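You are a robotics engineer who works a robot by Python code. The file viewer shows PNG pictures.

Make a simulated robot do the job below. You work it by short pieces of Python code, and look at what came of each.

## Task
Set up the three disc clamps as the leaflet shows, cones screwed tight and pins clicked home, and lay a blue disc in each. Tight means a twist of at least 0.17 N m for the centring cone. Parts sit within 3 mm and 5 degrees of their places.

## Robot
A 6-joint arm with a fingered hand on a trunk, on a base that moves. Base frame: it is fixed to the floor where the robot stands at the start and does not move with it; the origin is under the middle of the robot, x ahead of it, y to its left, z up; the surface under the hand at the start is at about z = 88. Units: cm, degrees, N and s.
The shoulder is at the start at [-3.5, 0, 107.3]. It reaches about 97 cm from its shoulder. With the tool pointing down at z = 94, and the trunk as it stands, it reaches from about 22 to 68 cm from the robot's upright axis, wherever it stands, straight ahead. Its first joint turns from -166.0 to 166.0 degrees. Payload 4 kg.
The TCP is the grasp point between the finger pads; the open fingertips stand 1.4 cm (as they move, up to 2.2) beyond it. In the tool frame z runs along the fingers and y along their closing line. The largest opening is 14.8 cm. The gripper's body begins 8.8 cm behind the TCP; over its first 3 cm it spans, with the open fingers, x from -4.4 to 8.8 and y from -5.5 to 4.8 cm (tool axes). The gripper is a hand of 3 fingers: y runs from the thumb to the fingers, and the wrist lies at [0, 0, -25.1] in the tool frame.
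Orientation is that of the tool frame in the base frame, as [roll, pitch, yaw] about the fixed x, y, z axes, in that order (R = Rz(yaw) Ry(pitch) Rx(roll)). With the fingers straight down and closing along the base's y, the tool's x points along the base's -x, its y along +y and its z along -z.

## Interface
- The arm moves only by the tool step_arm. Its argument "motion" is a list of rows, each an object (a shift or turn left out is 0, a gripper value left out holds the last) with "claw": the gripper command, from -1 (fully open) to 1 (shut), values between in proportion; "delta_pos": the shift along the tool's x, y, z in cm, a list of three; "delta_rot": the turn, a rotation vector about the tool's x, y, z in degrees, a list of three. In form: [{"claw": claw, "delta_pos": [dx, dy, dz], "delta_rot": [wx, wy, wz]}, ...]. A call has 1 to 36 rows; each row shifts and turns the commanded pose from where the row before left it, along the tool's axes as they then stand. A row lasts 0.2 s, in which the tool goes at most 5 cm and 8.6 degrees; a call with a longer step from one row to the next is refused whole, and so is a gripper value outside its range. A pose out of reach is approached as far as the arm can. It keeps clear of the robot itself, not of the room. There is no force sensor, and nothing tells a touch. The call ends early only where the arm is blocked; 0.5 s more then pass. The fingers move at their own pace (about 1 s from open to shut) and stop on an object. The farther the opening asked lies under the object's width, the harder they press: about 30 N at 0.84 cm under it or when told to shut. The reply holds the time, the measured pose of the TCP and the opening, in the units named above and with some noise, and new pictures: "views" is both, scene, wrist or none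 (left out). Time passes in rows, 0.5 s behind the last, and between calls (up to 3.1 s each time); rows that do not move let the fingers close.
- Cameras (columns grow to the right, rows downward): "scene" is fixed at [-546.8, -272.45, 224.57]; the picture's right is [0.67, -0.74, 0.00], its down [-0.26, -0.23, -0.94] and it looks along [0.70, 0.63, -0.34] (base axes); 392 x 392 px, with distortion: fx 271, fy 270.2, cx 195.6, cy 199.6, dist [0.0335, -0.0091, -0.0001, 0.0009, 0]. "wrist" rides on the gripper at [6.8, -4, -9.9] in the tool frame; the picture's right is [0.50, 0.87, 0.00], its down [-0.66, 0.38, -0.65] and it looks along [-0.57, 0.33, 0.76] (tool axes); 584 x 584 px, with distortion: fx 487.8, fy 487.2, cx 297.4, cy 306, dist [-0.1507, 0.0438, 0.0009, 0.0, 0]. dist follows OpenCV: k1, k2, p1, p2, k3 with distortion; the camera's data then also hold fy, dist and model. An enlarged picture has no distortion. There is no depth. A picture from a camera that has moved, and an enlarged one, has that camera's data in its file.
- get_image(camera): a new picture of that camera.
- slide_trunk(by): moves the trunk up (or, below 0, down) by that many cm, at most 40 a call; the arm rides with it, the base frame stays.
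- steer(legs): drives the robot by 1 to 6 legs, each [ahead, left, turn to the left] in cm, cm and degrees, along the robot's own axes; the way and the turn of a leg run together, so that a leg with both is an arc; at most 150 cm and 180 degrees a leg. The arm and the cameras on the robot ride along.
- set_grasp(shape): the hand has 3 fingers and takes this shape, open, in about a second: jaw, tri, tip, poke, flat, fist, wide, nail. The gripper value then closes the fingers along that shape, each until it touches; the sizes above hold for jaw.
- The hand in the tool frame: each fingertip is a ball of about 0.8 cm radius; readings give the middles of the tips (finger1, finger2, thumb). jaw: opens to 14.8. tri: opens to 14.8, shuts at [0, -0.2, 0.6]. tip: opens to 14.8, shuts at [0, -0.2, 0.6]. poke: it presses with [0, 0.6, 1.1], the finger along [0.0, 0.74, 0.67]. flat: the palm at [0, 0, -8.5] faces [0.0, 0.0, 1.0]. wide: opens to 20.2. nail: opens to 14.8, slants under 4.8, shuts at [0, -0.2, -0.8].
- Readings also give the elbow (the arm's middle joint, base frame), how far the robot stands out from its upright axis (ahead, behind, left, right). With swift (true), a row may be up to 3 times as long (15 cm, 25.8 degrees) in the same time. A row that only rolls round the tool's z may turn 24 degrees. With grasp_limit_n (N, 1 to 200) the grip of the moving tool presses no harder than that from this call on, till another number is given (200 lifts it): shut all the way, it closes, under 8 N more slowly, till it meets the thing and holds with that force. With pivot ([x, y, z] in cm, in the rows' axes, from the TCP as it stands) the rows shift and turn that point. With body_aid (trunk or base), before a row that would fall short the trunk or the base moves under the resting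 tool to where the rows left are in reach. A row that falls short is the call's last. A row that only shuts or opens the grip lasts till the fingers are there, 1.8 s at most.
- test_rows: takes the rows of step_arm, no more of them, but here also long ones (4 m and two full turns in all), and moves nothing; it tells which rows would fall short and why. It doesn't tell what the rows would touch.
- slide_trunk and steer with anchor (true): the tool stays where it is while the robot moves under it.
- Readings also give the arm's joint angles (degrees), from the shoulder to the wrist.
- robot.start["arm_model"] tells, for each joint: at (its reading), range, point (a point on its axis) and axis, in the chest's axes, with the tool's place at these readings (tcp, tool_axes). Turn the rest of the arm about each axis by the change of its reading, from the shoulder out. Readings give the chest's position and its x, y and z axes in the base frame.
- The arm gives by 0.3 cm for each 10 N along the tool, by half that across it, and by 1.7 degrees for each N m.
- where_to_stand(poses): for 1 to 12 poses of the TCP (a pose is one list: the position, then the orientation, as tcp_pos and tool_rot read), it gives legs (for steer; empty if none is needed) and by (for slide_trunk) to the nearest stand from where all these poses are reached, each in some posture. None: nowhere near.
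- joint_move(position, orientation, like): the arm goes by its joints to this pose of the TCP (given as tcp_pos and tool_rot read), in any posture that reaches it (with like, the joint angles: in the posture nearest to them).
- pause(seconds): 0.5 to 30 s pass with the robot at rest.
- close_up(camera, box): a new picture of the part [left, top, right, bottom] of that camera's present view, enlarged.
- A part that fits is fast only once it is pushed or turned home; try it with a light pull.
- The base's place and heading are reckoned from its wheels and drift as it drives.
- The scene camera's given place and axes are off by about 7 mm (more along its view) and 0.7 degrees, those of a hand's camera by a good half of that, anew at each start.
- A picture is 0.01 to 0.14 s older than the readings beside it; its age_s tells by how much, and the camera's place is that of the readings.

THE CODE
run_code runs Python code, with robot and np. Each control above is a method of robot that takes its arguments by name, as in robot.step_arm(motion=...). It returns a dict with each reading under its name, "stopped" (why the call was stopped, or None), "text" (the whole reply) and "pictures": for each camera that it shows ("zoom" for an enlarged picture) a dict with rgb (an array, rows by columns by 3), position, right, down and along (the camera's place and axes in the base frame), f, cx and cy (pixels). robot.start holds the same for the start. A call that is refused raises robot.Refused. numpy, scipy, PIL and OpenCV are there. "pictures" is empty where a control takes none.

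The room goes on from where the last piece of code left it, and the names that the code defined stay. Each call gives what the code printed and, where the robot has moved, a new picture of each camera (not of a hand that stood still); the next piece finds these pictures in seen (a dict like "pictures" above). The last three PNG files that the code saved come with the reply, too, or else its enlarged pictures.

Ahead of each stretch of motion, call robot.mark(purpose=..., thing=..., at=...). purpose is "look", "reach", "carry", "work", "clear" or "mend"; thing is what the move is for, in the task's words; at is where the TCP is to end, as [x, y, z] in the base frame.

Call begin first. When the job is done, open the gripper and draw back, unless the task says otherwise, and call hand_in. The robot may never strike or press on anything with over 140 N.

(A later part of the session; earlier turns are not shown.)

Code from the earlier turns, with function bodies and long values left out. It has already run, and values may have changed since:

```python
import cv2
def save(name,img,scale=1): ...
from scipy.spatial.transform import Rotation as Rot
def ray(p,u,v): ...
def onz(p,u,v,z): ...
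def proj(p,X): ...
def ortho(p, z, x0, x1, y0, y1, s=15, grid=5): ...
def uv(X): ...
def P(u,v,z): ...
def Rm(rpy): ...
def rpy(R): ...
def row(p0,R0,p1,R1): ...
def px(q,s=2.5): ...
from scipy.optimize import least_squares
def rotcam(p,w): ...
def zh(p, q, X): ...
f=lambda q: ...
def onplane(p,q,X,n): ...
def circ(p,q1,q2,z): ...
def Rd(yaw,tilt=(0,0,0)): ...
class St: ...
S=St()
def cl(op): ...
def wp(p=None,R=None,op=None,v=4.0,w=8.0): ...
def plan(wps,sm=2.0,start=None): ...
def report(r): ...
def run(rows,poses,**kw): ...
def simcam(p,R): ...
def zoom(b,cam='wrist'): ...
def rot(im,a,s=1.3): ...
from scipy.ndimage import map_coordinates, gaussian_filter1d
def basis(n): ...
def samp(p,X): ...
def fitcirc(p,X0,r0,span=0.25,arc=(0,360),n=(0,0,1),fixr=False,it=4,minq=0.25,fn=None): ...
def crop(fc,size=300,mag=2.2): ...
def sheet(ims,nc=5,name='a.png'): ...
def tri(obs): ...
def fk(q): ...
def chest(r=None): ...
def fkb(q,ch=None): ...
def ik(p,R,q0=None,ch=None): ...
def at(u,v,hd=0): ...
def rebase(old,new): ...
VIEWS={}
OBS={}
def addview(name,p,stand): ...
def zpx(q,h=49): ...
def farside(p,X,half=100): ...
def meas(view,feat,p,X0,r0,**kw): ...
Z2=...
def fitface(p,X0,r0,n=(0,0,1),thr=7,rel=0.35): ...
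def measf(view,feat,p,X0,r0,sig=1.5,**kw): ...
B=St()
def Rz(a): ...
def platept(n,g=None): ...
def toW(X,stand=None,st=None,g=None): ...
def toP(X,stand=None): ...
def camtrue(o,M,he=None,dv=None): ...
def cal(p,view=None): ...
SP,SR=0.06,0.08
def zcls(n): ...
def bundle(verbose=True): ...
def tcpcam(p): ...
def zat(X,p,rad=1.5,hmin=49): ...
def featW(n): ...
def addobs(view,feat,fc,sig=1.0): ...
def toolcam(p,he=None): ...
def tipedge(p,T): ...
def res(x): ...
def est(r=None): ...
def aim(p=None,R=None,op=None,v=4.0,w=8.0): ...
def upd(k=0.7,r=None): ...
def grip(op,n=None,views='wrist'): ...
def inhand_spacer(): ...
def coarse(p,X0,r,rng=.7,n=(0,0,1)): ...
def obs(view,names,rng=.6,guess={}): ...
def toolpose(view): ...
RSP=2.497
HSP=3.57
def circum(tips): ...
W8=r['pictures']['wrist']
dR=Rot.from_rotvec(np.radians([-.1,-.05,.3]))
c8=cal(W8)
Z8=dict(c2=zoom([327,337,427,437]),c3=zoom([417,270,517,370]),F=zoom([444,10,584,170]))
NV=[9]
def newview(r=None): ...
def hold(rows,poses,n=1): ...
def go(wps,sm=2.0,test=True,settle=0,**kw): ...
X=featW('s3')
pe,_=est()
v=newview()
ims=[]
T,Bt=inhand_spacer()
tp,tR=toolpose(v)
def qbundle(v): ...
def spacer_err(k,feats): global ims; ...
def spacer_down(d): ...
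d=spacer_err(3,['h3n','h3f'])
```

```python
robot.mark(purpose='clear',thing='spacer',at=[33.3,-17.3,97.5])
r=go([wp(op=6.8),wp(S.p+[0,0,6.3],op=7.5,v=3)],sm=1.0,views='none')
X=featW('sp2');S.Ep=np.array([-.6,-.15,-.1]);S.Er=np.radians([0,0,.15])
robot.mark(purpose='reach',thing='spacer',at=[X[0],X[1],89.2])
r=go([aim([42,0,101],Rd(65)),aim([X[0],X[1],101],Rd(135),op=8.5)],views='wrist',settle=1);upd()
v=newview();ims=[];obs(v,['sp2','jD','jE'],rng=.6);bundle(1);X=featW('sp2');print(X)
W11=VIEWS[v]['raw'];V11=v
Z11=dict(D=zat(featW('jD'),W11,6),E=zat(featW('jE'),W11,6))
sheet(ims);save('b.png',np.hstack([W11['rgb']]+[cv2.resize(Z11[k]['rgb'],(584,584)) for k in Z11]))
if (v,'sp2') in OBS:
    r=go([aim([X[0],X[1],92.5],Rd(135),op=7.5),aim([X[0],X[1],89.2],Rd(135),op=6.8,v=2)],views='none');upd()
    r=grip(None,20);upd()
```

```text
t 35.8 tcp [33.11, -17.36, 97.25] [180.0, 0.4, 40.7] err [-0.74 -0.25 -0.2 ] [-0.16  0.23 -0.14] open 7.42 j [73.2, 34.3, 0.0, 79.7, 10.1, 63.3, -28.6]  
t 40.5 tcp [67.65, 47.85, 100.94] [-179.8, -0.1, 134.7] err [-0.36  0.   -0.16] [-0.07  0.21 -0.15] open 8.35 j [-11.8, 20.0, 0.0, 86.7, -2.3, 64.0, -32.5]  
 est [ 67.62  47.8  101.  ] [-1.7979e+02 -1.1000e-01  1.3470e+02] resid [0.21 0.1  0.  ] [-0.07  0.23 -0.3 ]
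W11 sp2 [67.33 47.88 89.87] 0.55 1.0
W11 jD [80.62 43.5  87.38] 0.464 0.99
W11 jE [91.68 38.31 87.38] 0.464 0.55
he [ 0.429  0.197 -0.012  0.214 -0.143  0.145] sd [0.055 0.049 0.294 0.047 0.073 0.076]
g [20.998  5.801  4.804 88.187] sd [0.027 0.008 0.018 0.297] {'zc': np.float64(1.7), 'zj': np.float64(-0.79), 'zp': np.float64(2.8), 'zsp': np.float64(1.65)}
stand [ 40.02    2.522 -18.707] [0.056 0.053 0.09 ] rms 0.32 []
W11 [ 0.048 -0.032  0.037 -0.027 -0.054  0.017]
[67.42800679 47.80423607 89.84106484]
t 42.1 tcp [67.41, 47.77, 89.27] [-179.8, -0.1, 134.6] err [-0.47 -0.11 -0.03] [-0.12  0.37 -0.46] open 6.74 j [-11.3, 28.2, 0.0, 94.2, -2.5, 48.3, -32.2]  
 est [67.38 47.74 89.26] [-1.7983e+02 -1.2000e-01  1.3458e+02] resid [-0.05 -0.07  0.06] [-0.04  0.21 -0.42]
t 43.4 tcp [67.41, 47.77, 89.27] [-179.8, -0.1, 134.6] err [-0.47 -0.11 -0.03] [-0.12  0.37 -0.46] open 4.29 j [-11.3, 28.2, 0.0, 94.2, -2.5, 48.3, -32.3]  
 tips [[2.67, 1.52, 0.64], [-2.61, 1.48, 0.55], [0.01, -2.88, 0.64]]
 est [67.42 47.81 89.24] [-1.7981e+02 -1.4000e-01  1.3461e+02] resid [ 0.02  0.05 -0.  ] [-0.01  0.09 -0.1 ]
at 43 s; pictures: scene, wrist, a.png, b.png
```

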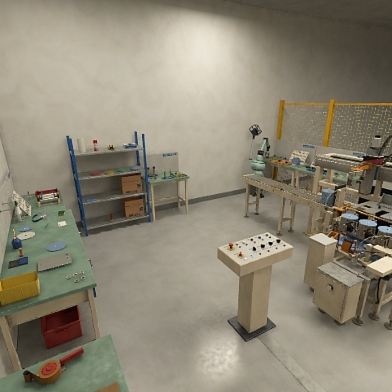

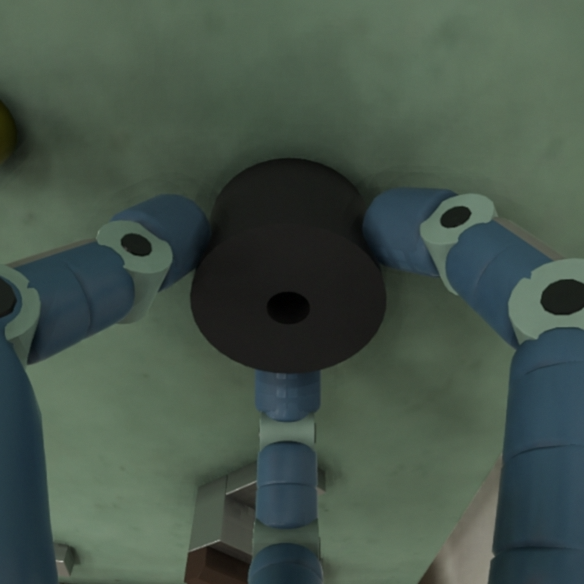

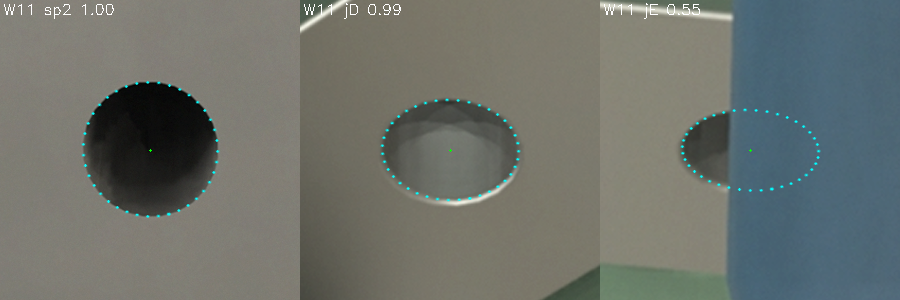

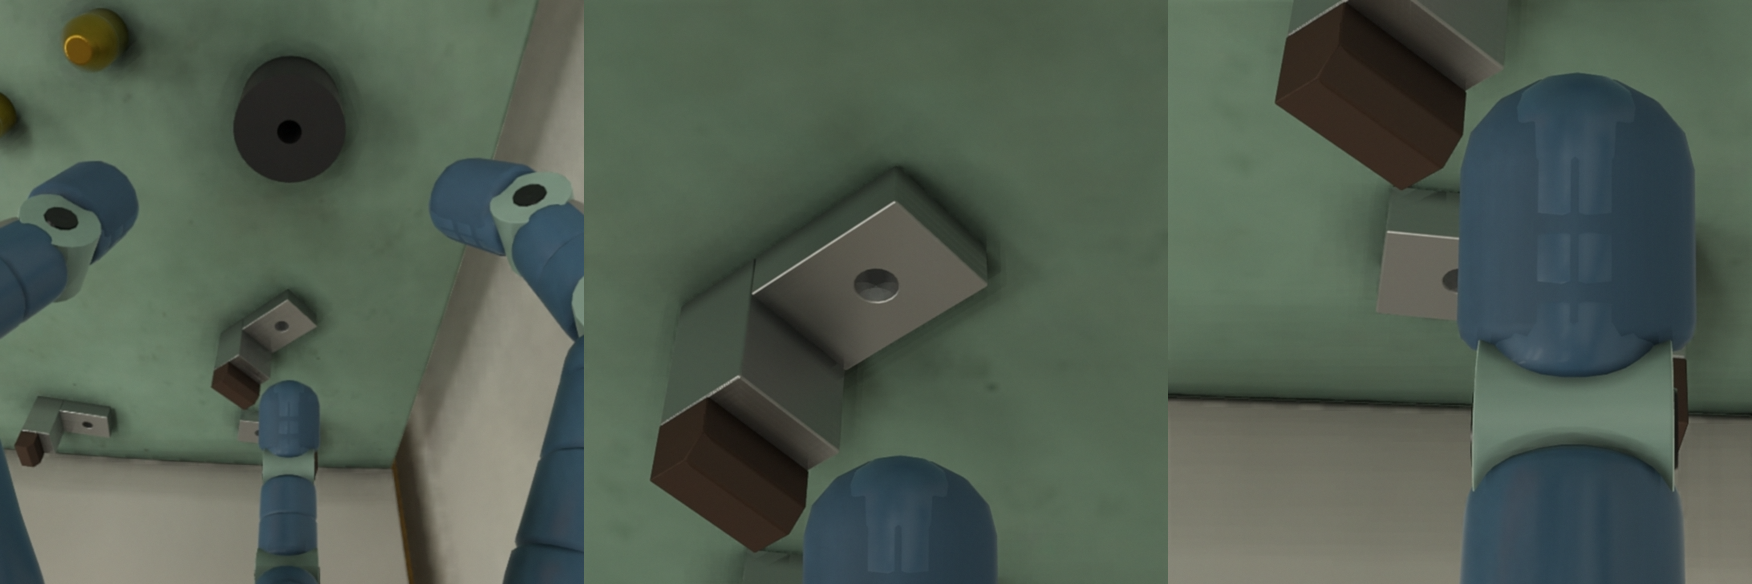

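```python
OBS.pop((V11,'jE'))
def upd(k=0.7,r=None):
    pe,Re=est(r);dp=pe-S.p;dr=Rot.from_matrix(Re@S.R.T).as_rotvec()
    print(' est',pe.round(2),np.round(rpy(Re),2).tolist(),'resid',(dp-S.Ep).round(2),np.degrees(dr-S.Er).round(2))
    S.Ep=S.Ep+k*(dp-S.Ep);S.Er=S.Er+0.25*(dr-S.Er);return pe,Re
S.Er=np.radians([-.05,.1,-.1])
ims=[];T,Bt=inhand_spacer()
X=featW('s1')-Rd(41)@np.r_[Bt[:2],0];pe,_=est()
robot.mark(purpose='carry',thing='spacer',at=[X[0],X[1],91.2])
r=go([aim([pe[0],pe[1],96],v=3),aim([60,38,100],Rd(105)),aim([X[0],X[1],99.2],Rd(41)),aim([X[0],X[1],96.75],Rd(41),v=1.5)],views='wrist',settle=1);upd()
d=spacer_err(1,['h1n','h1f','h2n','h2f'])
if np.linalg.norm(d[:2])>0.15:
    r=go([wp(S.p+d+[0,0,.35],v=.6)],sm=1.0,views='wrist',settle=1);upd();d=spacer_err(1,['h1n','h1f','h2n','h2f'])
sheet([cv2.resize(i,(200,200)) for i in ims],7)
if np.linalg.norm(d[:2])<0.15: spacer_down(d)
```

```text
hole [ 0.289 -0.025 -0.85 ] 0.535 1.0 outer [ 0.292 -0.027 -0.85 ] 2.413 0.9222222222222223 top [ 0.038  0.109 -0.522] bottom [0.049 0.104 3.048] 1.0
t 47.7 tcp [46.52, 22.56, 96.7] [-180.0, 0.0, 40.9] err [-0.6   0.02 -0.11] [-0.05  0.1  -0.2 ] open 0.03 j [27.2, -0.8, 0.0, 127.6, 6.3, 44.7, 17.2]  
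 est [46.59 22.54 96.76] [179.99, -0.04, 40.95] resid [-0.06  0.08  0.01] [ 0.02 -0.03 -0.05]
W12 h1n [41.33 24.3  88.19] 0.469 0.92
W12 h1f [52.32 20.6  88.19] 0.461 0.87
W12 h2n [34.62  4.45 88.19] 0.463 0.95
W12 h2f [45.59  0.74 88.19] 0.468 0.88
W12 dv [-0.061 -0.022  0.015 -0.03   0.008 -0.023] res 0.9
hole [ 0.129  0.134 -0.85 ] 0.717 0.49473684210526314 outer [ 0.1    0.134 -0.85 ] 2.553 0.3445378151260504 top [ 0.278  0.053 -1.041] bottom [0.121 0.043 2.529] 0.35
d [ 0.064 -0.118 -1.248]
t 50.8 tcp [46.82, 22.18, 94.24] [179.4, -0.4, 41.0] err [-0.36 -0.26  3.46] [-0.24 -0.6  -0.1 ] open 0.03 j [26.9, 2.3, 0.0, 129.0, 7.0, 39.6, 16.6] STOP stopped in row 10: the arm was blocked; the commanded pose is now the measured one
clock: 50.8
tcp_pos: [46.82, 22.18, 94.24]
tool_rot: [179.4, -0.4, 41.0]
opening: 0.03
shape: jaw
fingertips: [[0.62, 0.62, 0.7], [-0.59, 0.57, 0.47], [0.0, -0.12, 0.51]]
joint angles: [26.9, 2.3, 0.0, 129.0, 7.0, 39.6, 16.6]
elbow: [25.22, 35.49, 143.3]
joints allow a turn about the tool's z of: [150.0, -190.0]
trunk travel left (down, up): [-22.6, 9.1]
robot x, y, heading: [17.68, 37.88, -0.7]
stands out: [35.1, 30.3, 35.5, 26.0]
chest position: [11.26, 38.02, 107.83]
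chest axes: [[0.9857, -0.0078, -0.1684], [0.0079, 1.0, -0.0001], [0.1684, -0.0012, 0.9857]]
stopped in row 10: the arm was blocked; the commanded pose is now the measured one
Traceback (most recent call last):
  File "code34", line 16, in <module>
    if np.linalg.norm(d[:2])<0.15: spacer_down(d)
                                   ~~~~~~~~~~~^^^
  File "code32", line 14, in spacer_down
    r=go([wp(pA,v=.25),wp(pB,v=.6),wp(pC,v=1.5)],sm=1.0,views='wrist');upd()
  File "code31", line 15, in go
    return run(rows,poses,**kw)
  File "code10", line 39, in run
    report(r); print(r['text']); raise RuntimeError('stopped')
                                 ^^^^^^^^^^^^^^^^^^^^^^^^^^^^^
RuntimeError: stopped
at 51 s; pictures: scene, wrist, a.png
```

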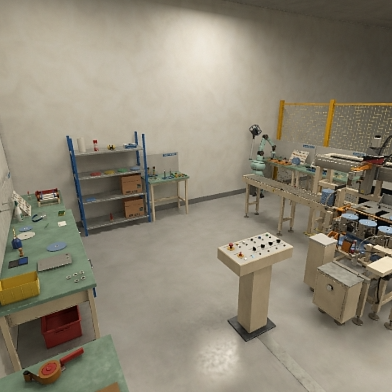

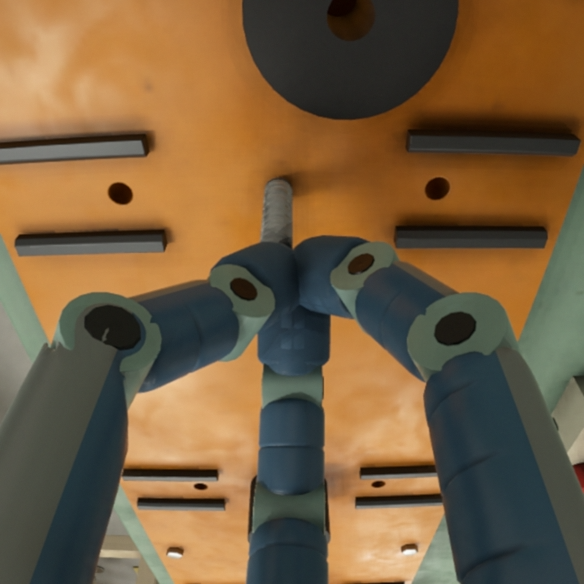

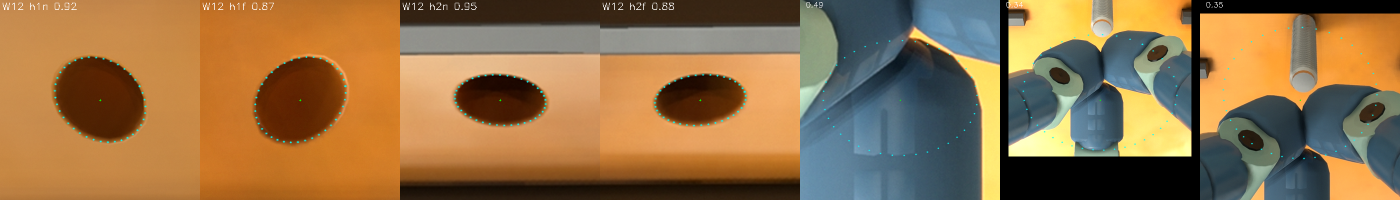

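```python
pe,Re=est();S.p=pe.copy();S.R=Re.copy();S.Ep=np.zeros(3);S.Er=np.zeros(3);S.claw=1.0
Wb=S.last['pictures']['wrist'];z=cal(zoom([235,0,465,230]));X=onz(cal(Wb),350,12,88.19+3.55)
a0,a1=farside(z,X,70);fc=fitcirc(z,X,2.5,span=.5,arc=(a0,a1));print(fc['X'],fc['r'],fc['inl'],toP(fc['X']))
ims=[crop(fc,584,1.3)]
save('a.png',np.hstack([VIEWS['W12']['raw']['rgb'],ims[0],cv2.resize(zoom([255,140,290,175],'scene')['rgb'],(584,584))]))
c8=cal(W8,'W8');print('plate corner',toP(onz(c8,92,88,88.19)),toP(onz(c8,105,80,86.3)))
```

```text
[50.67369334 27.79880737 91.74      ] 2.499700549249984 1.0 [ 1.98330012 27.35879236  3.55330178]
plate corner [-1.12865887e+01  3.01553549e+01  3.30178488e-03] [-11.14996611  29.99649893  -1.88669822]
at 51 s; pictures: a.png
```

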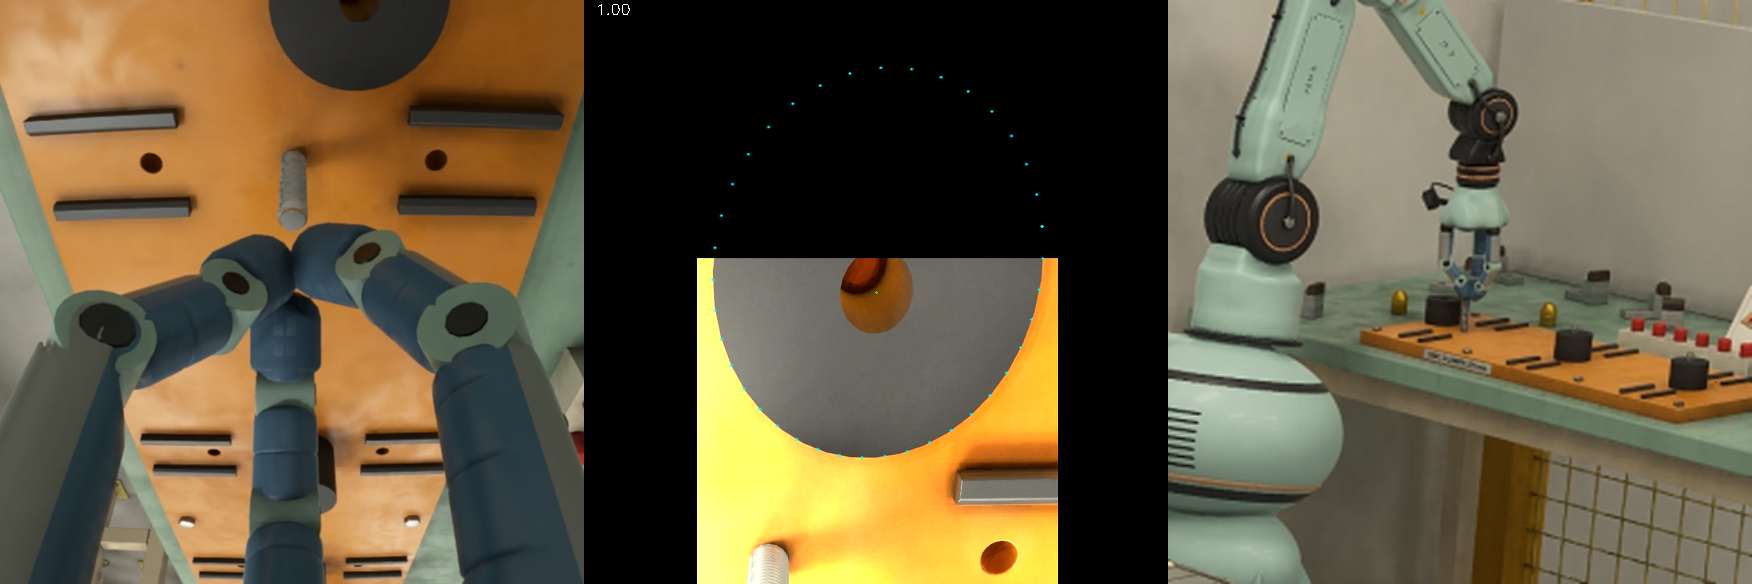

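```python
X=fc['X'].copy()
robot.mark(purpose='mend',thing='spacer',at=[X[0],X[1],90.6])
r=go([wp(S.p+[0,0,2.5],Rd(42),v=2),wp([X[0],X[1],96.5],Rd(66),op=7.2,v=2.5),wp([X[0],X[1],90.6],Rd(68),op=6.8,v=2)],views='wrist');upd()
save('a.png',r['pictures']['wrist']['rgb'],.6)
r=grip(None,200);upd()
ims=[];T,Bt=inhand_spacer()
```

```text
t 53.2 tcp [50.66, 27.87, 90.7] [-179.9, 0.0, 68.2] err [-0.01  0.07  0.1 ] [0.04 0.09 0.2 ] open 6.67 j [15.8, 8.1, 0.0, 127.4, 4.5, 35.3, 2.3]  
 est [50.71 27.9  90.75] [-179.95, 0.01, 68.09] resid [0.04 0.1  0.15] [0.01 0.05 0.09]
t 54.5 tcp [50.67, 27.85, 90.68] [180.0, -0.1, 68.1] err [-0.    0.05  0.08] [ 0.09 -0.04  0.1 ] open 4.48 j [15.8, 8.1, 0.0, 127.4, 4.5, 35.3, 2.3]  
 tips [[2.32, 1.41, 0.54], [-2.7, 1.45, 0.46], [0.04, -2.83, 0.57]]
 est [50.72 27.88 90.73] [-179.99, -0.03, 68.06] resid [0.02 0.01 0.03] [ 0.03 -0.01  0.03]
hole [ 0.273 -0.013 -0.85 ] 0.475 0.30833333333333335 outer [ 0.148 -0.081 -0.85 ] 2.502 0.31666666666666665 top [ 0.503 -0.136 -1.149] bottom [0.438 0.242 2.421] 0.3
at 55 s; pictures: scene, wrist, a.png
```

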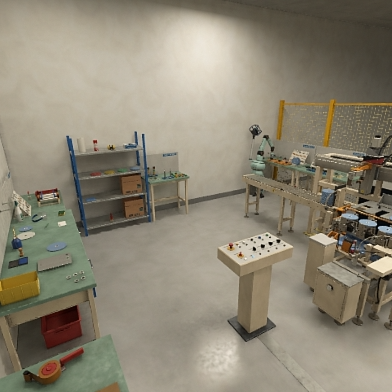

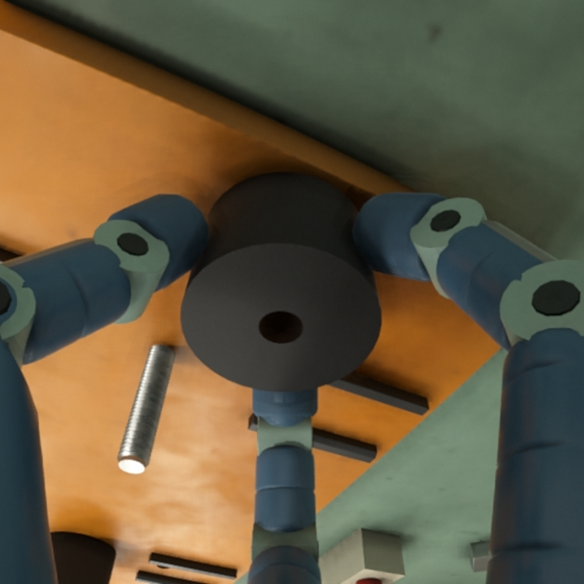

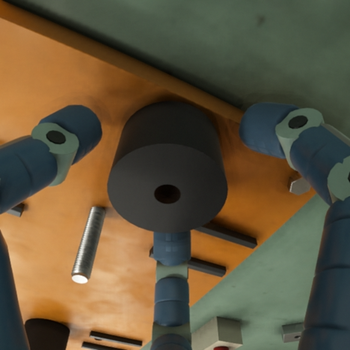

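```python
def inhand_spacer():
    assert S.last['opening']>4,'lost'
    z=toolcam(zoom([165,150,415,400]))
    X=coarse(z,[.1,.07,-.85],.54,.8)
    h=fitcirc(z,X,.54,span=.12);a0,a1=farside(z,X,80)
    o=fitcirc(z,h['X'],2.45,span=.3,arc=(a0,a1))
    c=z['position'];k=RSP/np.median(np.linalg.norm(o['E']-h['X'],axis=1));T=c+(h['X']-c)*k
    b=fitcirc(z,T+[0,0,HSP],RSP,span=.2,arc=(a0+200,a1+160),fixr=True)
    for f_ in(h,o,b): ims.append(crop(f_,400,1.3))
    print('top',T.round(3),'bottom',b['X'].round(3),round(h['inl'],2),round(o['inl'],2),round(b['inl'],2));assert min(h['inl'],o['inl'],b['inl'])>.6
    return T,b['X']
ims=[];T,Bt=inhand_spacer()
X=featW('s1')-Rd(45)@np.r_[Bt[:2],0];pe,_=est();zh_=featW('s1')[2]+Bt[2]
robot.mark(purpose='carry',thing='spacer',at=[X[0],X[1],90.7])
r=go([aim([pe[0],pe[1],zh_+1.5],v=2.5),aim([X[0],X[1],zh_+2],Rd(45),v=2.5),aim([X[0],X[1],zh_+.7],Rd(45),v=1)],sm=1.5,views='wrist',settle=1);upd()
d=spacer_err(1,['h1n','h1f','h2n','h2f'])
if np.linalg.norm(d[:2])>0.15:
    r=go([wp(S.p+d+[0,0,.35],v=.6)],sm=1.0,views='wrist',settle=1);upd();d=spacer_err(1,['h1n','h1f','h2n','h2f'])
sheet([cv2.resize(i,(200,200)) for i in ims],7)
if np.linalg.norm(d[:2])<0.15: spacer_down(d)
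```

```text
top [-0.191  0.038 -1.068] bottom [-0.174  0.037  2.502] 1.0 0.98 0.95
t 57.0 tcp [46.76, 22.59, 96.23] [-179.7, -0.1, 45.0] err [-0.06  0.11  0.16] [0.29 0.15 0.03] open 4.46 j [27.0, 0.2, 0.0, 127.4, 6.6, 44.2, 13.1]  
 est [46.77 22.59 96.26] [-179.64, -0.11, 45.0] resid [-0.08  0.03  0.07] [ 0.33  0.18 -0.  ]
W13 h1n [41.09 24.31 88.19] 0.473 0.93
W13 h1f [52.13 20.59 88.19] 0.465 0.89
W13 h2n [34.32  4.35 88.19] 0.468 0.94
W13 h2f [45.36  0.63 88.19] 0.471 0.88
W13 dv [ 0.106 -0.057 -0.068 -0.028 -0.08   0.027] res 0.8
top [-0.167  0.101 -1.228] bottom [-0.165  0.148  2.342] 1.0 0.98 1.0
d [-0.036  0.087 -0.874]
t 59.1 tcp [46.79, 22.61, 90.65] [-179.7, -0.1, 45.0] err [0.01 0.05 0.23] [0.29 0.15 0.03] open 4.48 j [26.2, 7.0, 0.0, 130.6, 7.9, 34.3, 12.1]  
 est [46.78 22.62 90.66] [-179.68, -0.1, 45.0] resid [ 0.02 -0.04  0.07] [ 0.21  0.11 -0.  ]
at 59 s; pictures: scene, wrist, a.png
```

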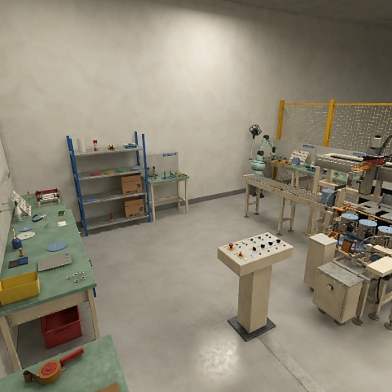

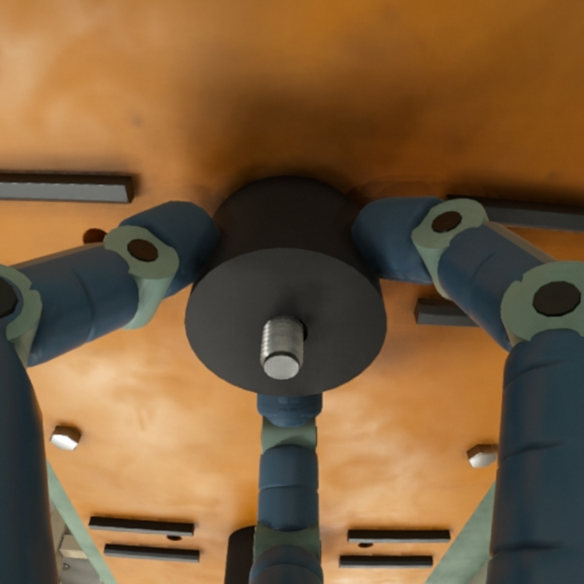

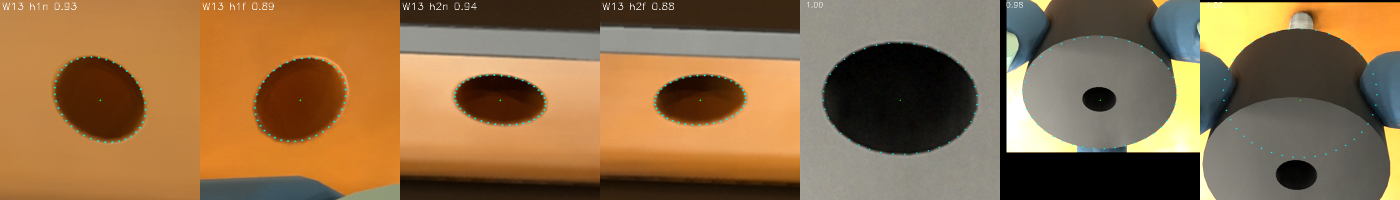

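```python
bundle(0);ZT=B.g[3]-1.89;ims=[];CONE={}
for n,z,vw,qt,qb in [('c2',Z8['c2'],'W8',(303,413),(270,175)),('c3',Z8['c3'],'W8',(335,420),(255,190)),('c1',Z2['c1'],'W2',(296,340),(270,270))]:
    z=cal(z,vw);X0=onz(z,*qt,ZT+3.45);top=fitface(z,X0,.55,thr=9)
    a0,a1=farside(z,X0,75);b=fitcirc(z,top['X']-[0,0,3.45],1.2,span=.3,arc=(a0+180,a1+180))
    g=fitcirc(z,b['X']+[0,0,1.35],1.2,span=.15,arc=(a0+180,a1+180))
    print(n,'top',top['X'].round(2),round(top['r'],3),'bot',b['X'].round(2),round(b['r'],3),b['inl'],'h',zh(z,top['px'],b['X'])-ZT,'groove',g['X'].round(2),round(g['r'],3),zh(z,g['px'],b['X'])-ZT)
    CONE[n]=top['X'].copy();ims+=[crop(top,300,3),crop(b,300,2),crop(g,300,2)]
sheet(ims,5);print(ZT)
```

```text
he [ 0.445  0.206 -0.03   0.209 -0.115  0.133] sd [0.045 0.041 0.294 0.041 0.064 0.065]
g [21.006  5.804  4.806 88.2  ] sd [0.023 0.007 0.017 0.297] {'zc': np.float64(1.7), 'zj': np.float64(-0.79), 'zp': np.float64(2.8), 'zsp': np.float64(1.67)}
stand [ 40.039   2.532 -18.679] [0.05  0.048 0.076] rms 0.35 []
c2 top [62.81 32.9  89.76] 0.571 bot [62.88 32.84 86.31] 1.188 0.92 h 3.3863798500119344 groove [63.1  32.71 87.66] 1.199 1.5649021487044195
c3 top [61.36 40.38 89.76] 0.581 bot [61.38 40.36 86.31] 1.143 0.96 h 3.4252430227873987 groove [61.64 40.3  87.66] 1.201 1.6091011288731778
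c1 top [66.72 19.37 89.76] 0.567 bot [66.73 19.35 86.31] 1.191 1.0 h 3.4103606520241385 groove [66.77 19.33 87.66] 1.158 1.448753629526209
86.31006344833898
at 59 s; pictures: a.png
```

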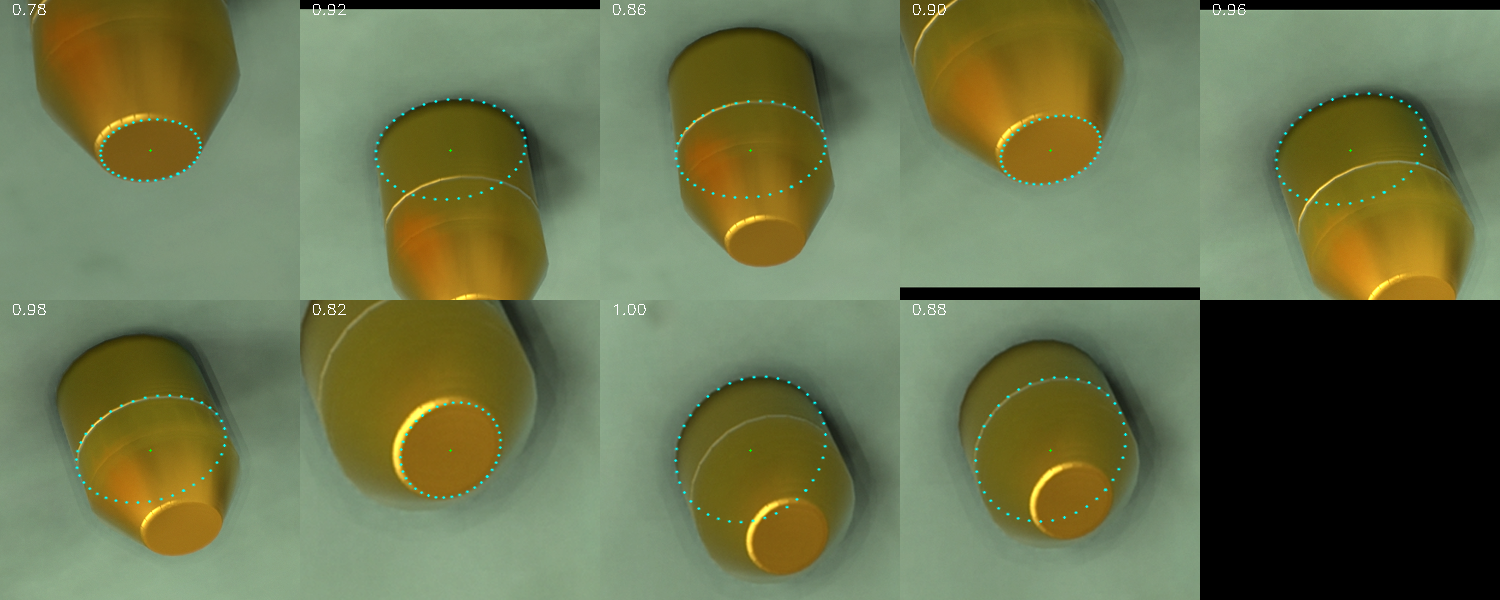

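```python
robot.mark(purpose='clear',thing='spacer',at=[46.8,22.5,96.5])
r=go([wp(op=6.5),wp(S.p+[0,0,5.5],v=3)],sm=1.0,views='none')
X=CONE['c2'];S.Er=np.radians([.1,.1,0]);S.Ep=np.array([0,.05,.12])
robot.mark(purpose='reach',thing='centring cone',at=[X[0],X[1],88.2])
r=go([aim([54,27,98],Rd(85),op=5.5),aim([X[0],X[1],95],Rd(135),op=4.6),aim([X[0],X[1],88.2],Rd(140),op=4.2,v=2)],views='wrist');upd()
save('a.png',r['pictures']['wrist']['rgb'],.7)
z=cal(zoom([200,180,380,360]));top=fitface(z,[X[0],X[1],ZT+3.4],.57,thr=9);print(top['X'],top['r'],top['inl'])
```

```text
t 60.7 tcp [46.71, 22.54, 95.92] [-179.7, -0.1, 45.0] err [-0.07 -0.02  0.  ] [0.29 0.15 0.03] open 6.66 j [27.0, 0.2, 0.0, 127.8, 6.6, 43.7, 13.1]  
t 64.5 tcp [62.86, 32.85, 88.21] [-179.9, -0.2, 139.8] err [0.05 0.   0.13] [ 0.15  0.32 -0.2 ] open 4.33 j [5.7, 22.9, 0.0, 106.4, 1.5, 41.3, -57.1]  
 est [62.82 32.89 88.21] [-179.88, -0.24, 139.88] resid [ 0.01 -0.01  0.01] [ 0.07  0.26 -0.12]
[62.74785913 32.86153602 89.71006345] 0.40514150104708724 0.35
at 65 s; pictures: scene, wrist, a.png
```

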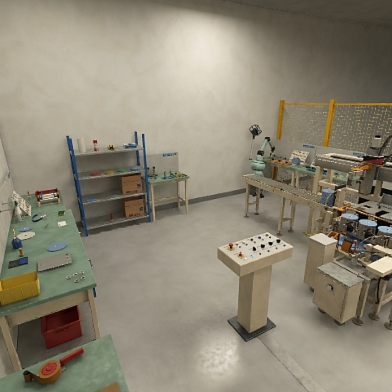

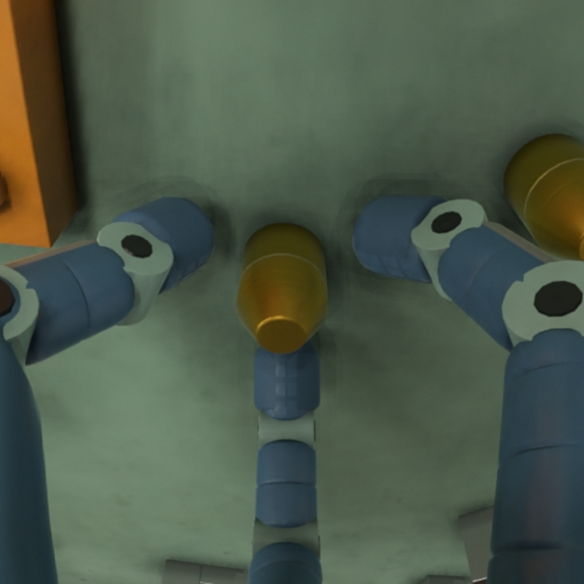

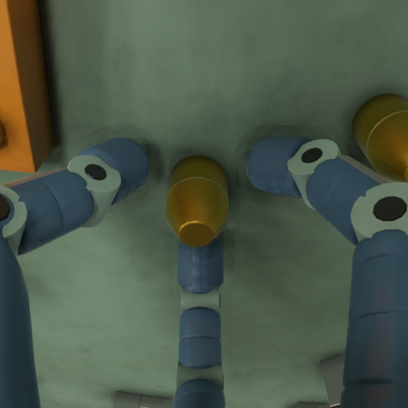

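```python
r=grip(None);upd()
zc_=zoom([205,200,365,360]);save('a.png',zc_['rgb'],1.3)
```

```text
t 66.2 tcp [62.85, 32.86, 88.2] [-179.9, -0.2, 139.8] err [0.04 0.01 0.12] [ 0.15  0.32 -0.2 ] open 1.83 j [5.7, 22.9, 0.0, 106.4, 1.5, 41.2, -57.1]  
 tips [[1.35, 0.75, 0.51], [-1.37, 0.85, 0.63], [0.03, -1.49, 0.59]]
 est [62.82 32.89 88.2 ] [-179.9, -0.21, 139.87] resid [ 0. -0. -0.] [ 0.05  0.16 -0.1 ]
at 66 s; pictures: scene, wrist, a.png
```

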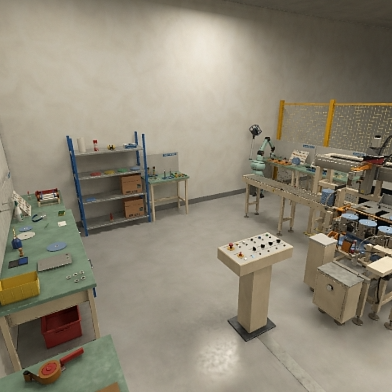

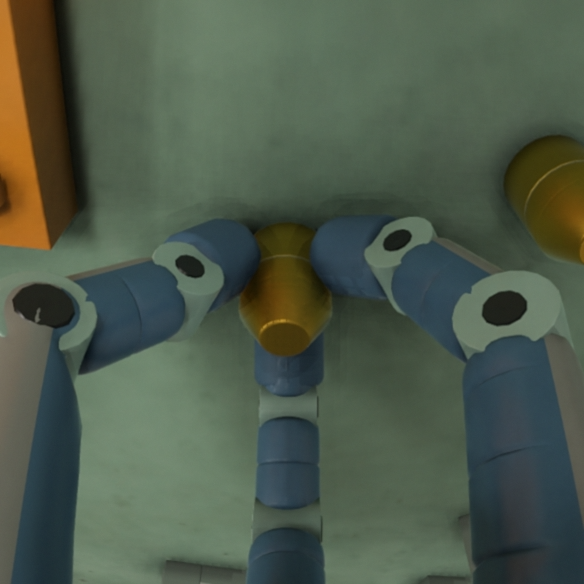

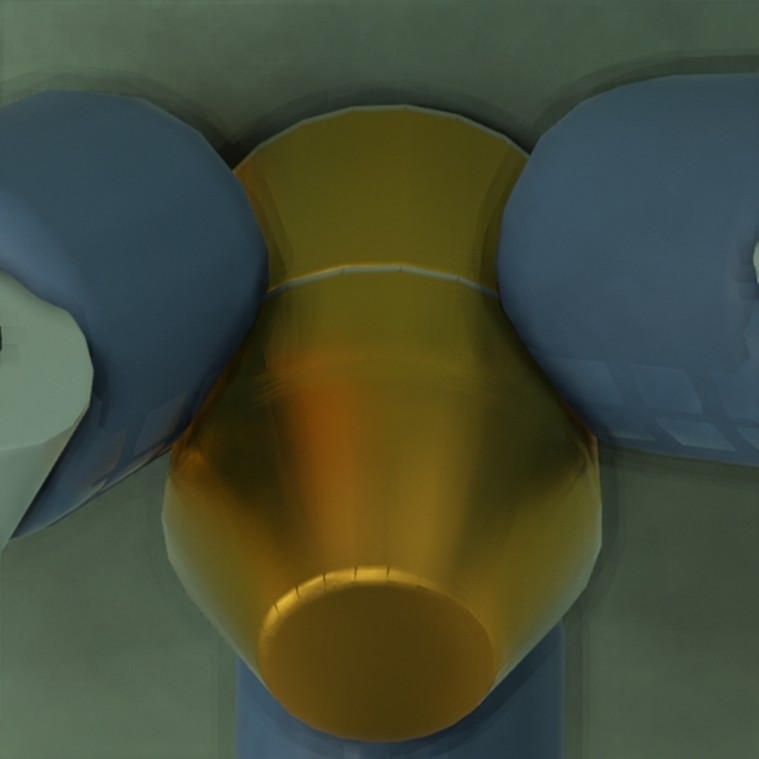

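```python
def edgefit(pics,fn,x0,sig,sched=(14,8,4,3),mask=None,esig=.7):
    # fn(x,p) -> list of polylines (N x 3), in the frame of the picture p
    if isinstance(pics,dict): pics=[pics]
    x=np.array(x0,float);x0=x.copy();sig=np.array(sig,float);IM=[cv2.GaussianBlur(np.sqrt(p['rgb'].astype(np.float32)+4),(0,0),.8) for p in pics]
    def pts(x,p):
        L=[proj(p,l) for l in fn(x,p)];return np.concatenate(L),np.concatenate([np.gradient(l,axis=0) for l in L])
    for w in sched:
        D=[]
        for p,im in zip(pics,IM):
            q,t=pts(x,p);n=np.c_[t[:,1],-t[:,0]];n/=np.linalg.norm(n,axis=1)[:,None]+1e-9;s=np.arange(-w-1,w+1.01,.5);Q=q[:,None]+n[:,None]*s[None,:,None]
            I=np.stack([map_coordinates(im[...,c],[Q[...,1],Q[...,0]],order=1,mode='constant',cval=np.nan) for c in range(3)],-1);ok=~np.isnan(I).any((1,2));I=np.nan_to_num(I)
            G=np.linalg.norm(np.gradient(I,axis=1),axis=2);G[:,:2]=0;G[:,-2:]=0;j=(G*np.exp(-.5*(s/(1.2*w))**2)).argmax(1);ii=np.arange(len(j))
            y0,y1,y2=G[ii,j-1],G[ii,j],G[ii,np.minimum(j+1,len(s)-1)];e=s[j]+.5*np.clip(.5*(y0-y2)/(y0-2*y1+y2-1e-12),-.5,.5);ok&=y1>0.06
            if mask is not None: ok&=mask(I**2-4)
            D.append((q+n*e[:,None],n,ok))
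        def res(x): return np.concatenate([(((pts(x,p)[0]-E)*n).sum(1)/esig)[ok] for p,(E,n,ok) in zip(pics,D)]+[3*(x-x0)/sig])
        m=sum(d[2].sum() for d in D);fs=max(1,w/4)
        def rob(x): r=res(x);r[:m]=np.sign(r[:m])*fs*np.sqrt(np.log1p((r[:m]/fs)**2));return r
        x=least_squares(rob,x,x_scale=sig).x
    r=res(x)[:m]*esig;out=[]
    for p,(E,n,ok) in zip(pics,D):
        im=np.clip(p['rgb']*np.clip(100/p['rgb'].mean(),1,2),0,255).astype(np.uint8)
        for a,o in zip(pts(x,p)[0],ok):
            if np.abs(a).max()<5000: cv2.circle(im,(int(a[0]*16),int(a[1]*16)),18,(0,255,255) if o else (255,0,255),-1,cv2.LINE_AA,4)
        out.append(im)
    return x,float(np.mean(np.abs(r)<1.5)),out
def notblue(I): return ~((I[...,2]>I[...,1]+4)&(I[...,2]>I[...,0]+10)).any(1)
def revolve(C,up,cam,arcs=(),sils=()):
    up=up/np.linalg.norm(up);c=cam-C;cz=c@up;a=c-cz*up;rho=np.linalg.norm(a);a/=rho;b=np.cross(up,a);L=[]
    for r,h,t0,t1,n in arcs:
        t=np.radians(np.linspace(t0,t1,n));L.append(C+h*up+r*(np.outer(np.cos(t),a)+np.outer(np.sin(t),b)))
    for r0,h0,r1,h1,s0,s1,n in sils:
        ph=np.arccos(np.clip((r0+(cz-h0)*(r1-r0)/(h1-h0))/rho,-1,1));s=np.linspace(s0,s1,n)[:,None]
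        for sg in(1,-1):
            e=np.cos(ph)*a+sg*np.sin(ph)*b;L.append(C+(h0+s*(h1-h0))*up+(r0+s*(r1-r0))*e)
    return L
def cone_lines(x,p,sh,sgn=-1,wide=40):
    hs,rt,hg,hb=sh;up=np.array([x[3],x[4],sgn]);
    return revolve(x[:3],up,p['position'],arcs=[(1.195,hb,-wide,wide,20),(1.195,hg,-wide*.7,wide*.7,8),(rt,3.38,135,225,20),(1.195,hs,88,112,8),(1.195,hs,-112,-88,8)],sils=[(1.195,hs,rt,3.38,.1,.9,12)])
z=toolcam(zc_)
x,q,o=edgefit(z,lambda x,p:cone_lines(np.r_[x[:3],0,0],p,x[3:]),[0,0,1.9,2.25,.6,1.5,.03],[.3,.3,.3,.2,.05,.05,.02],sched=(25,14,8,4,3))
print(x.round(3),q);CSH=x[3:].copy();save('a.png',o[0],1.3);xc=np.r_[x[:3],0,0]
```

```text
[0.073 0.039 1.684 2.371 0.618 1.49  0.024] 0.926829268292683
at 66 s; pictures: a.png
```

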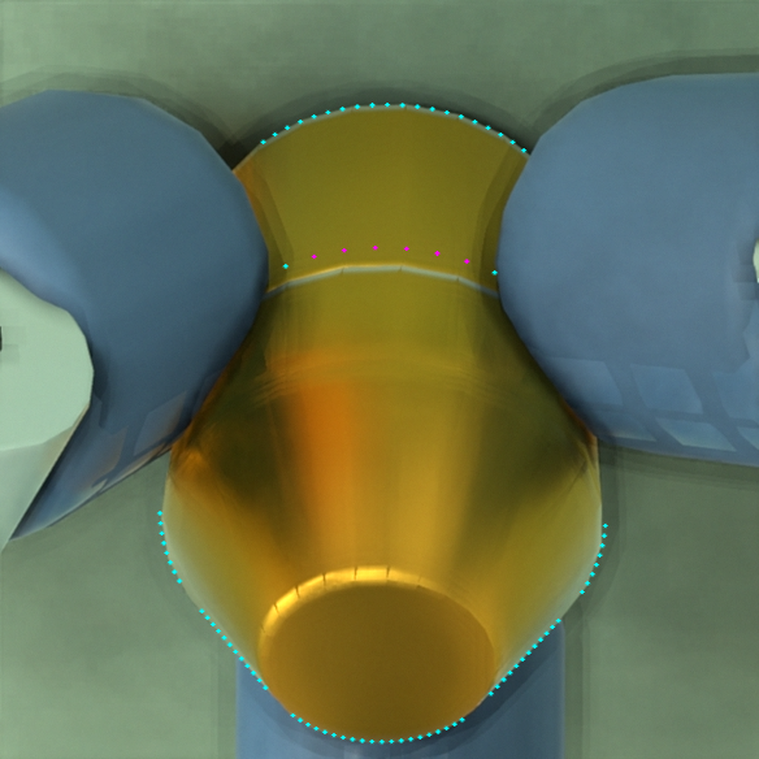

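```python
def cone_lines(x,p,sh,sgn=-1,wide=40,full=False):
    R_,H_,hs,rt,hg,hb=sh;up=np.array([x[3],x[4],sgn]);
    sl=[(R_,hs,rt,H_,.15,.9,12)]+([(R_,0,R_,hs,.1,.9,16)] if full else [])
    return revolve(x[:3],up,p['position'],arcs=[(R_,hb,-wide,wide,20),(R_,hg,-wide*.7,wide*.7,8),(rt,H_,135,225,20)],sils=sl+([] if full else [(R_,hs-.35,R_,hs,0,.8,6)]))
pics=[cal(Z8['c2'],'W8'),cal(Z8['c3'],'W8'),cal(Z2['c1'],'W2'),cal(zc_)]
for i,p in enumerate(pics): p['i']=i
x0=np.r_[CONE['c2'][:2],CONE['c3'][:2],CONE['c1'][:2],62.85,32.86,0,1.2,3.4,2.35,.62,1.62,.03]
x,q,o=edgefit(pics,lambda x,p:cone_lines([x[2*p['i']],x[2*p['i']+1],ZT+(x[8] if p['i']==3 else 0),0,0],p,x[9:],1,40 if p['i']==3 else 70,p['i']<3),x0,[.3]*8+[.15,.05,.2,.2,.05,.1,.02],sched=(16,10,6,4,3))
print(x.round(3),q);CSH=x[9:].copy();sheet([cv2.resize(i,(450,450)) for i in o],4)
for n,i in(('c3',1),('c1',2)): CONE[n][:2]=x[2*i:2*i+2]
z=toolcam(zc_)
x,q,o=edgefit(z,lambda x,p:cone_lines(x,p,CSH),[0,0.07,1.85,0,0],[.3,.3,.3,.03,.03],sched=(20,10,6,4,3));print(x.round(3),q);xc=x
```

```text
[6.2842e+01 3.2866e+01 6.1389e+01 4.0367e+01 6.6706e+01 1.9369e+01
 6.2724e+01 3.2960e+01 2.5100e-01 1.1800e+00 3.4070e+00 2.4090e+00
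 6.0200e-01 1.5980e+00 3.2000e-02] 0.8915343915343915
[ 0.087  0.036  1.708 -0.011  0.004] 0.9047619047619048
at 66 s; pictures: a.png
```

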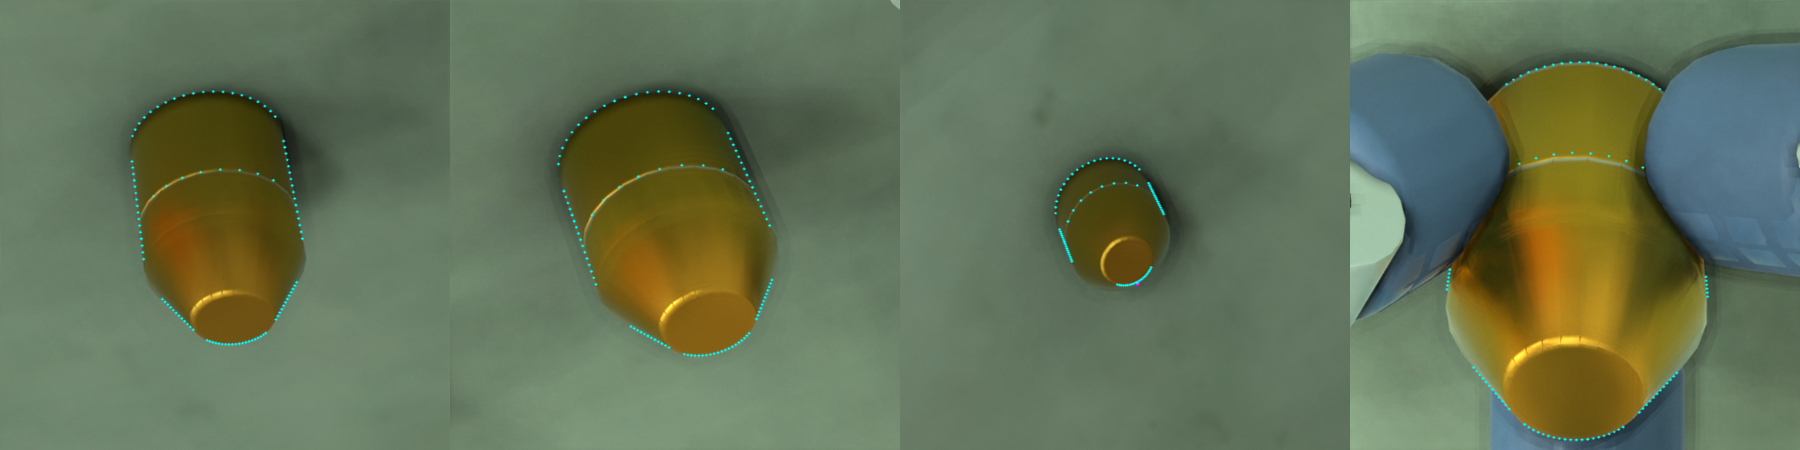

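```python
np.set_printoptions(suppress=True,linewidth=160)
print(circum(S.last['fingertips']))
x,q,o=edgefit(z,lambda x,p:cone_lines(np.r_[x[:2],1.86,0,0],p,np.r_[x[2:],.03]),np.r_[0,.08,CSH[:5]],[.3,.3,.05,.2,.2,.05,.1],sched=(20,10,6,4,3));print(x.round(3),q)
CSH2=np.r_[x[2:],.03];xc=np.r_[x[:2],1.86,0,0];o0=o[0]
def inhand_cone(x0=None):
    assert 1.5<S.last['opening']<2.6,'lost'
    z=toolcam(zoom([205,200,365,360]))
    x,q,o=edgefit(z,lambda x,p:cone_lines(x,p,CSH2),xc if x0 is None else x0,[.3,.3,.3,.03,.03],sched=(25,12,6,4,3));ims.append(o[0]);print('cone',x.round(3),round(q,2));return x,q
X=featW('s1')-Rd(219)@np.r_[xc[:2],0];pe,_=est();zh_=featW('s1')[2]+xc[2]
robot.mark(purpose='carry',thing='centring cone',at=[X[0],X[1],zh_])
r=go([aim([pe[0],pe[1],94],Rd(150),v=3),aim([X[0],X[1],zh_+3],Rd(219)),aim([X[0],X[1],zh_+.8],Rd(219),v=1.2)],views='wrist',settle=1);upd()
def cone_err(k,feats):
    global ims,xc
    v=newview();ims=[];obs(v,feats,rng=.4);qbundle(v);xc,q=inhand_cone();tp,tR=toolpose(v);d=featW('s%d'%k)-(tp+tR@xc[:3]);print('d',d.round(3),'axis',(tR@np.r_[xc[3:],-1]).round(3));assert q>.6;return d
d=cone_err(1,['h1n','h1f']);sheet([cv2.resize(i,(450,450)) for i in ims+[o0]],4)
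```

```text
(array([-0.037,  0.059]), 1.55)
[-0.013  0.084  1.192  3.476  2.478  0.608  1.678] 1.0
t 69.8 tcp [46.92, 22.34, 95.67] [-180.0, -0.2, -140.9] err [0.12 0.03 0.13] [0.   0.36 0.04] open 1.86 j [26.9, 0.9, 0.0, 127.7, 6.2, 42.9, -160.6]  
 est [46.91 22.31 95.66] [-179.92, -0.19, -140.95] resid [ 0.1  -0.05 -0.  ] [-0.18  0.1   0.05]
W14 h1n [41.2  24.17 88.2 ] 0.458 0.98
W14 h1f [52.18 20.47 88.2 ] 0.451 0.97
W14 dv [ 0.057  0.083  0.023  0.047 -0.026 -0.019] res 0.2
cone [-0.016  0.108  1.767 -0.008 -0.006] 0.97
d [-0.129  0.057 -0.87 ] axis [0.01  0.004 1.   ]
at 70 s; pictures: scene, wrist, a.png
```

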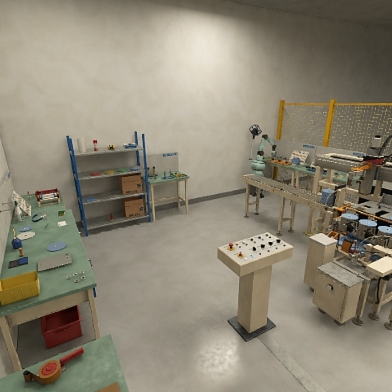

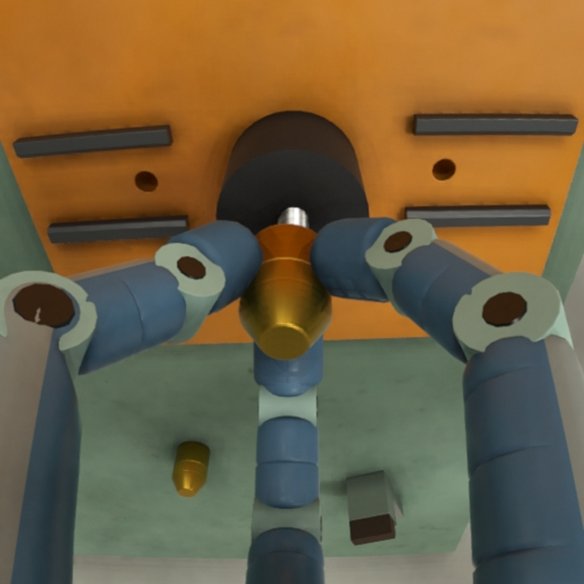

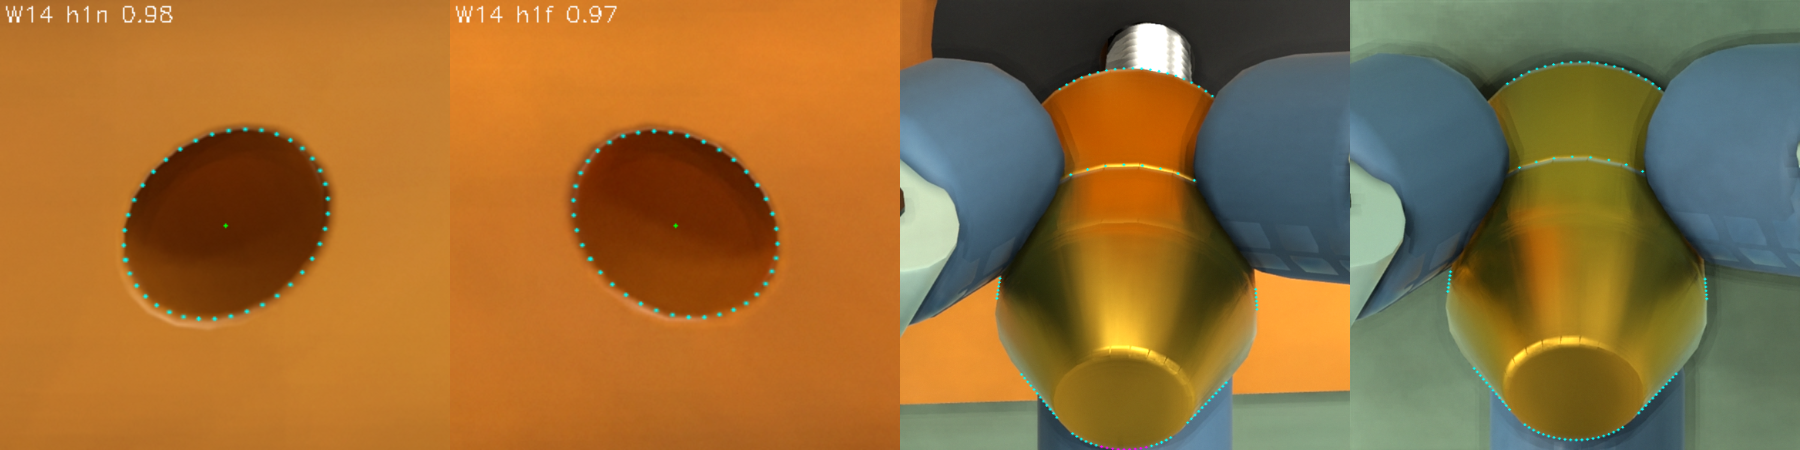

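```python
def inhand_cone(x0=None):
    assert 1.5<S.last['opening']<2.6,'lost'
    z=toolcam(zoom([200,205,375,380]))
    x,q,o=edgefit(z,lambda x,p:cone_lines(x,p,CSH2),xc if x0 is None else x0,[.3,.3,.3,.03,.03],sched=(25,12,6,4,3));ims.append(o[0]);print('cone',x.round(3),round(q,2));return x,q
robot.mark(purpose='work',thing='centring cone',at=(featW('s1')+[0,0,.6]).tolist())
pA=S.p+np.r_[d[:2],d[2]+.25]
r=go([wp(pA,v=.4),wp(pA+[0,0,-.55],v=.25)],sm=1.0,views='wrist',settle=1);upd(0)
d=cone_err(1,['h1n','h1f']);sheet([cv2.resize(i,(400,400)) for i in ims],4)
```

```text
t 71.1 tcp [46.62, 22.44, 94.32] [179.9, -0.3, -140.9] err [-0.05  0.07 -0.05] [0.02 0.5  0.04] open 1.86 j [26.8, 2.0, 0.0, 128.9, 6.5, 40.7, -160.8]  
 est [46.69 22.43 94.42] [179.96, -0.23, -140.99] resid [-0.06  0.05 -0.08] [-0.07  0.18 -0.  ]
W15 h1n [41.27 24.27 88.2 ] 0.459 0.98
W15 h1f [52.28 20.54 88.2 ] 0.452 0.97
W15 dv [-0.004  0.038 -0.025  0.01  -0.004  0.026] res 0.2
cone [-0.017  0.088  1.75  -0.011 -0.009] 0.98
d [ 0.057 -0.026  0.311] axis [0.017 0.003 1.   ]
at 71 s; pictures: scene, wrist, a.png
```

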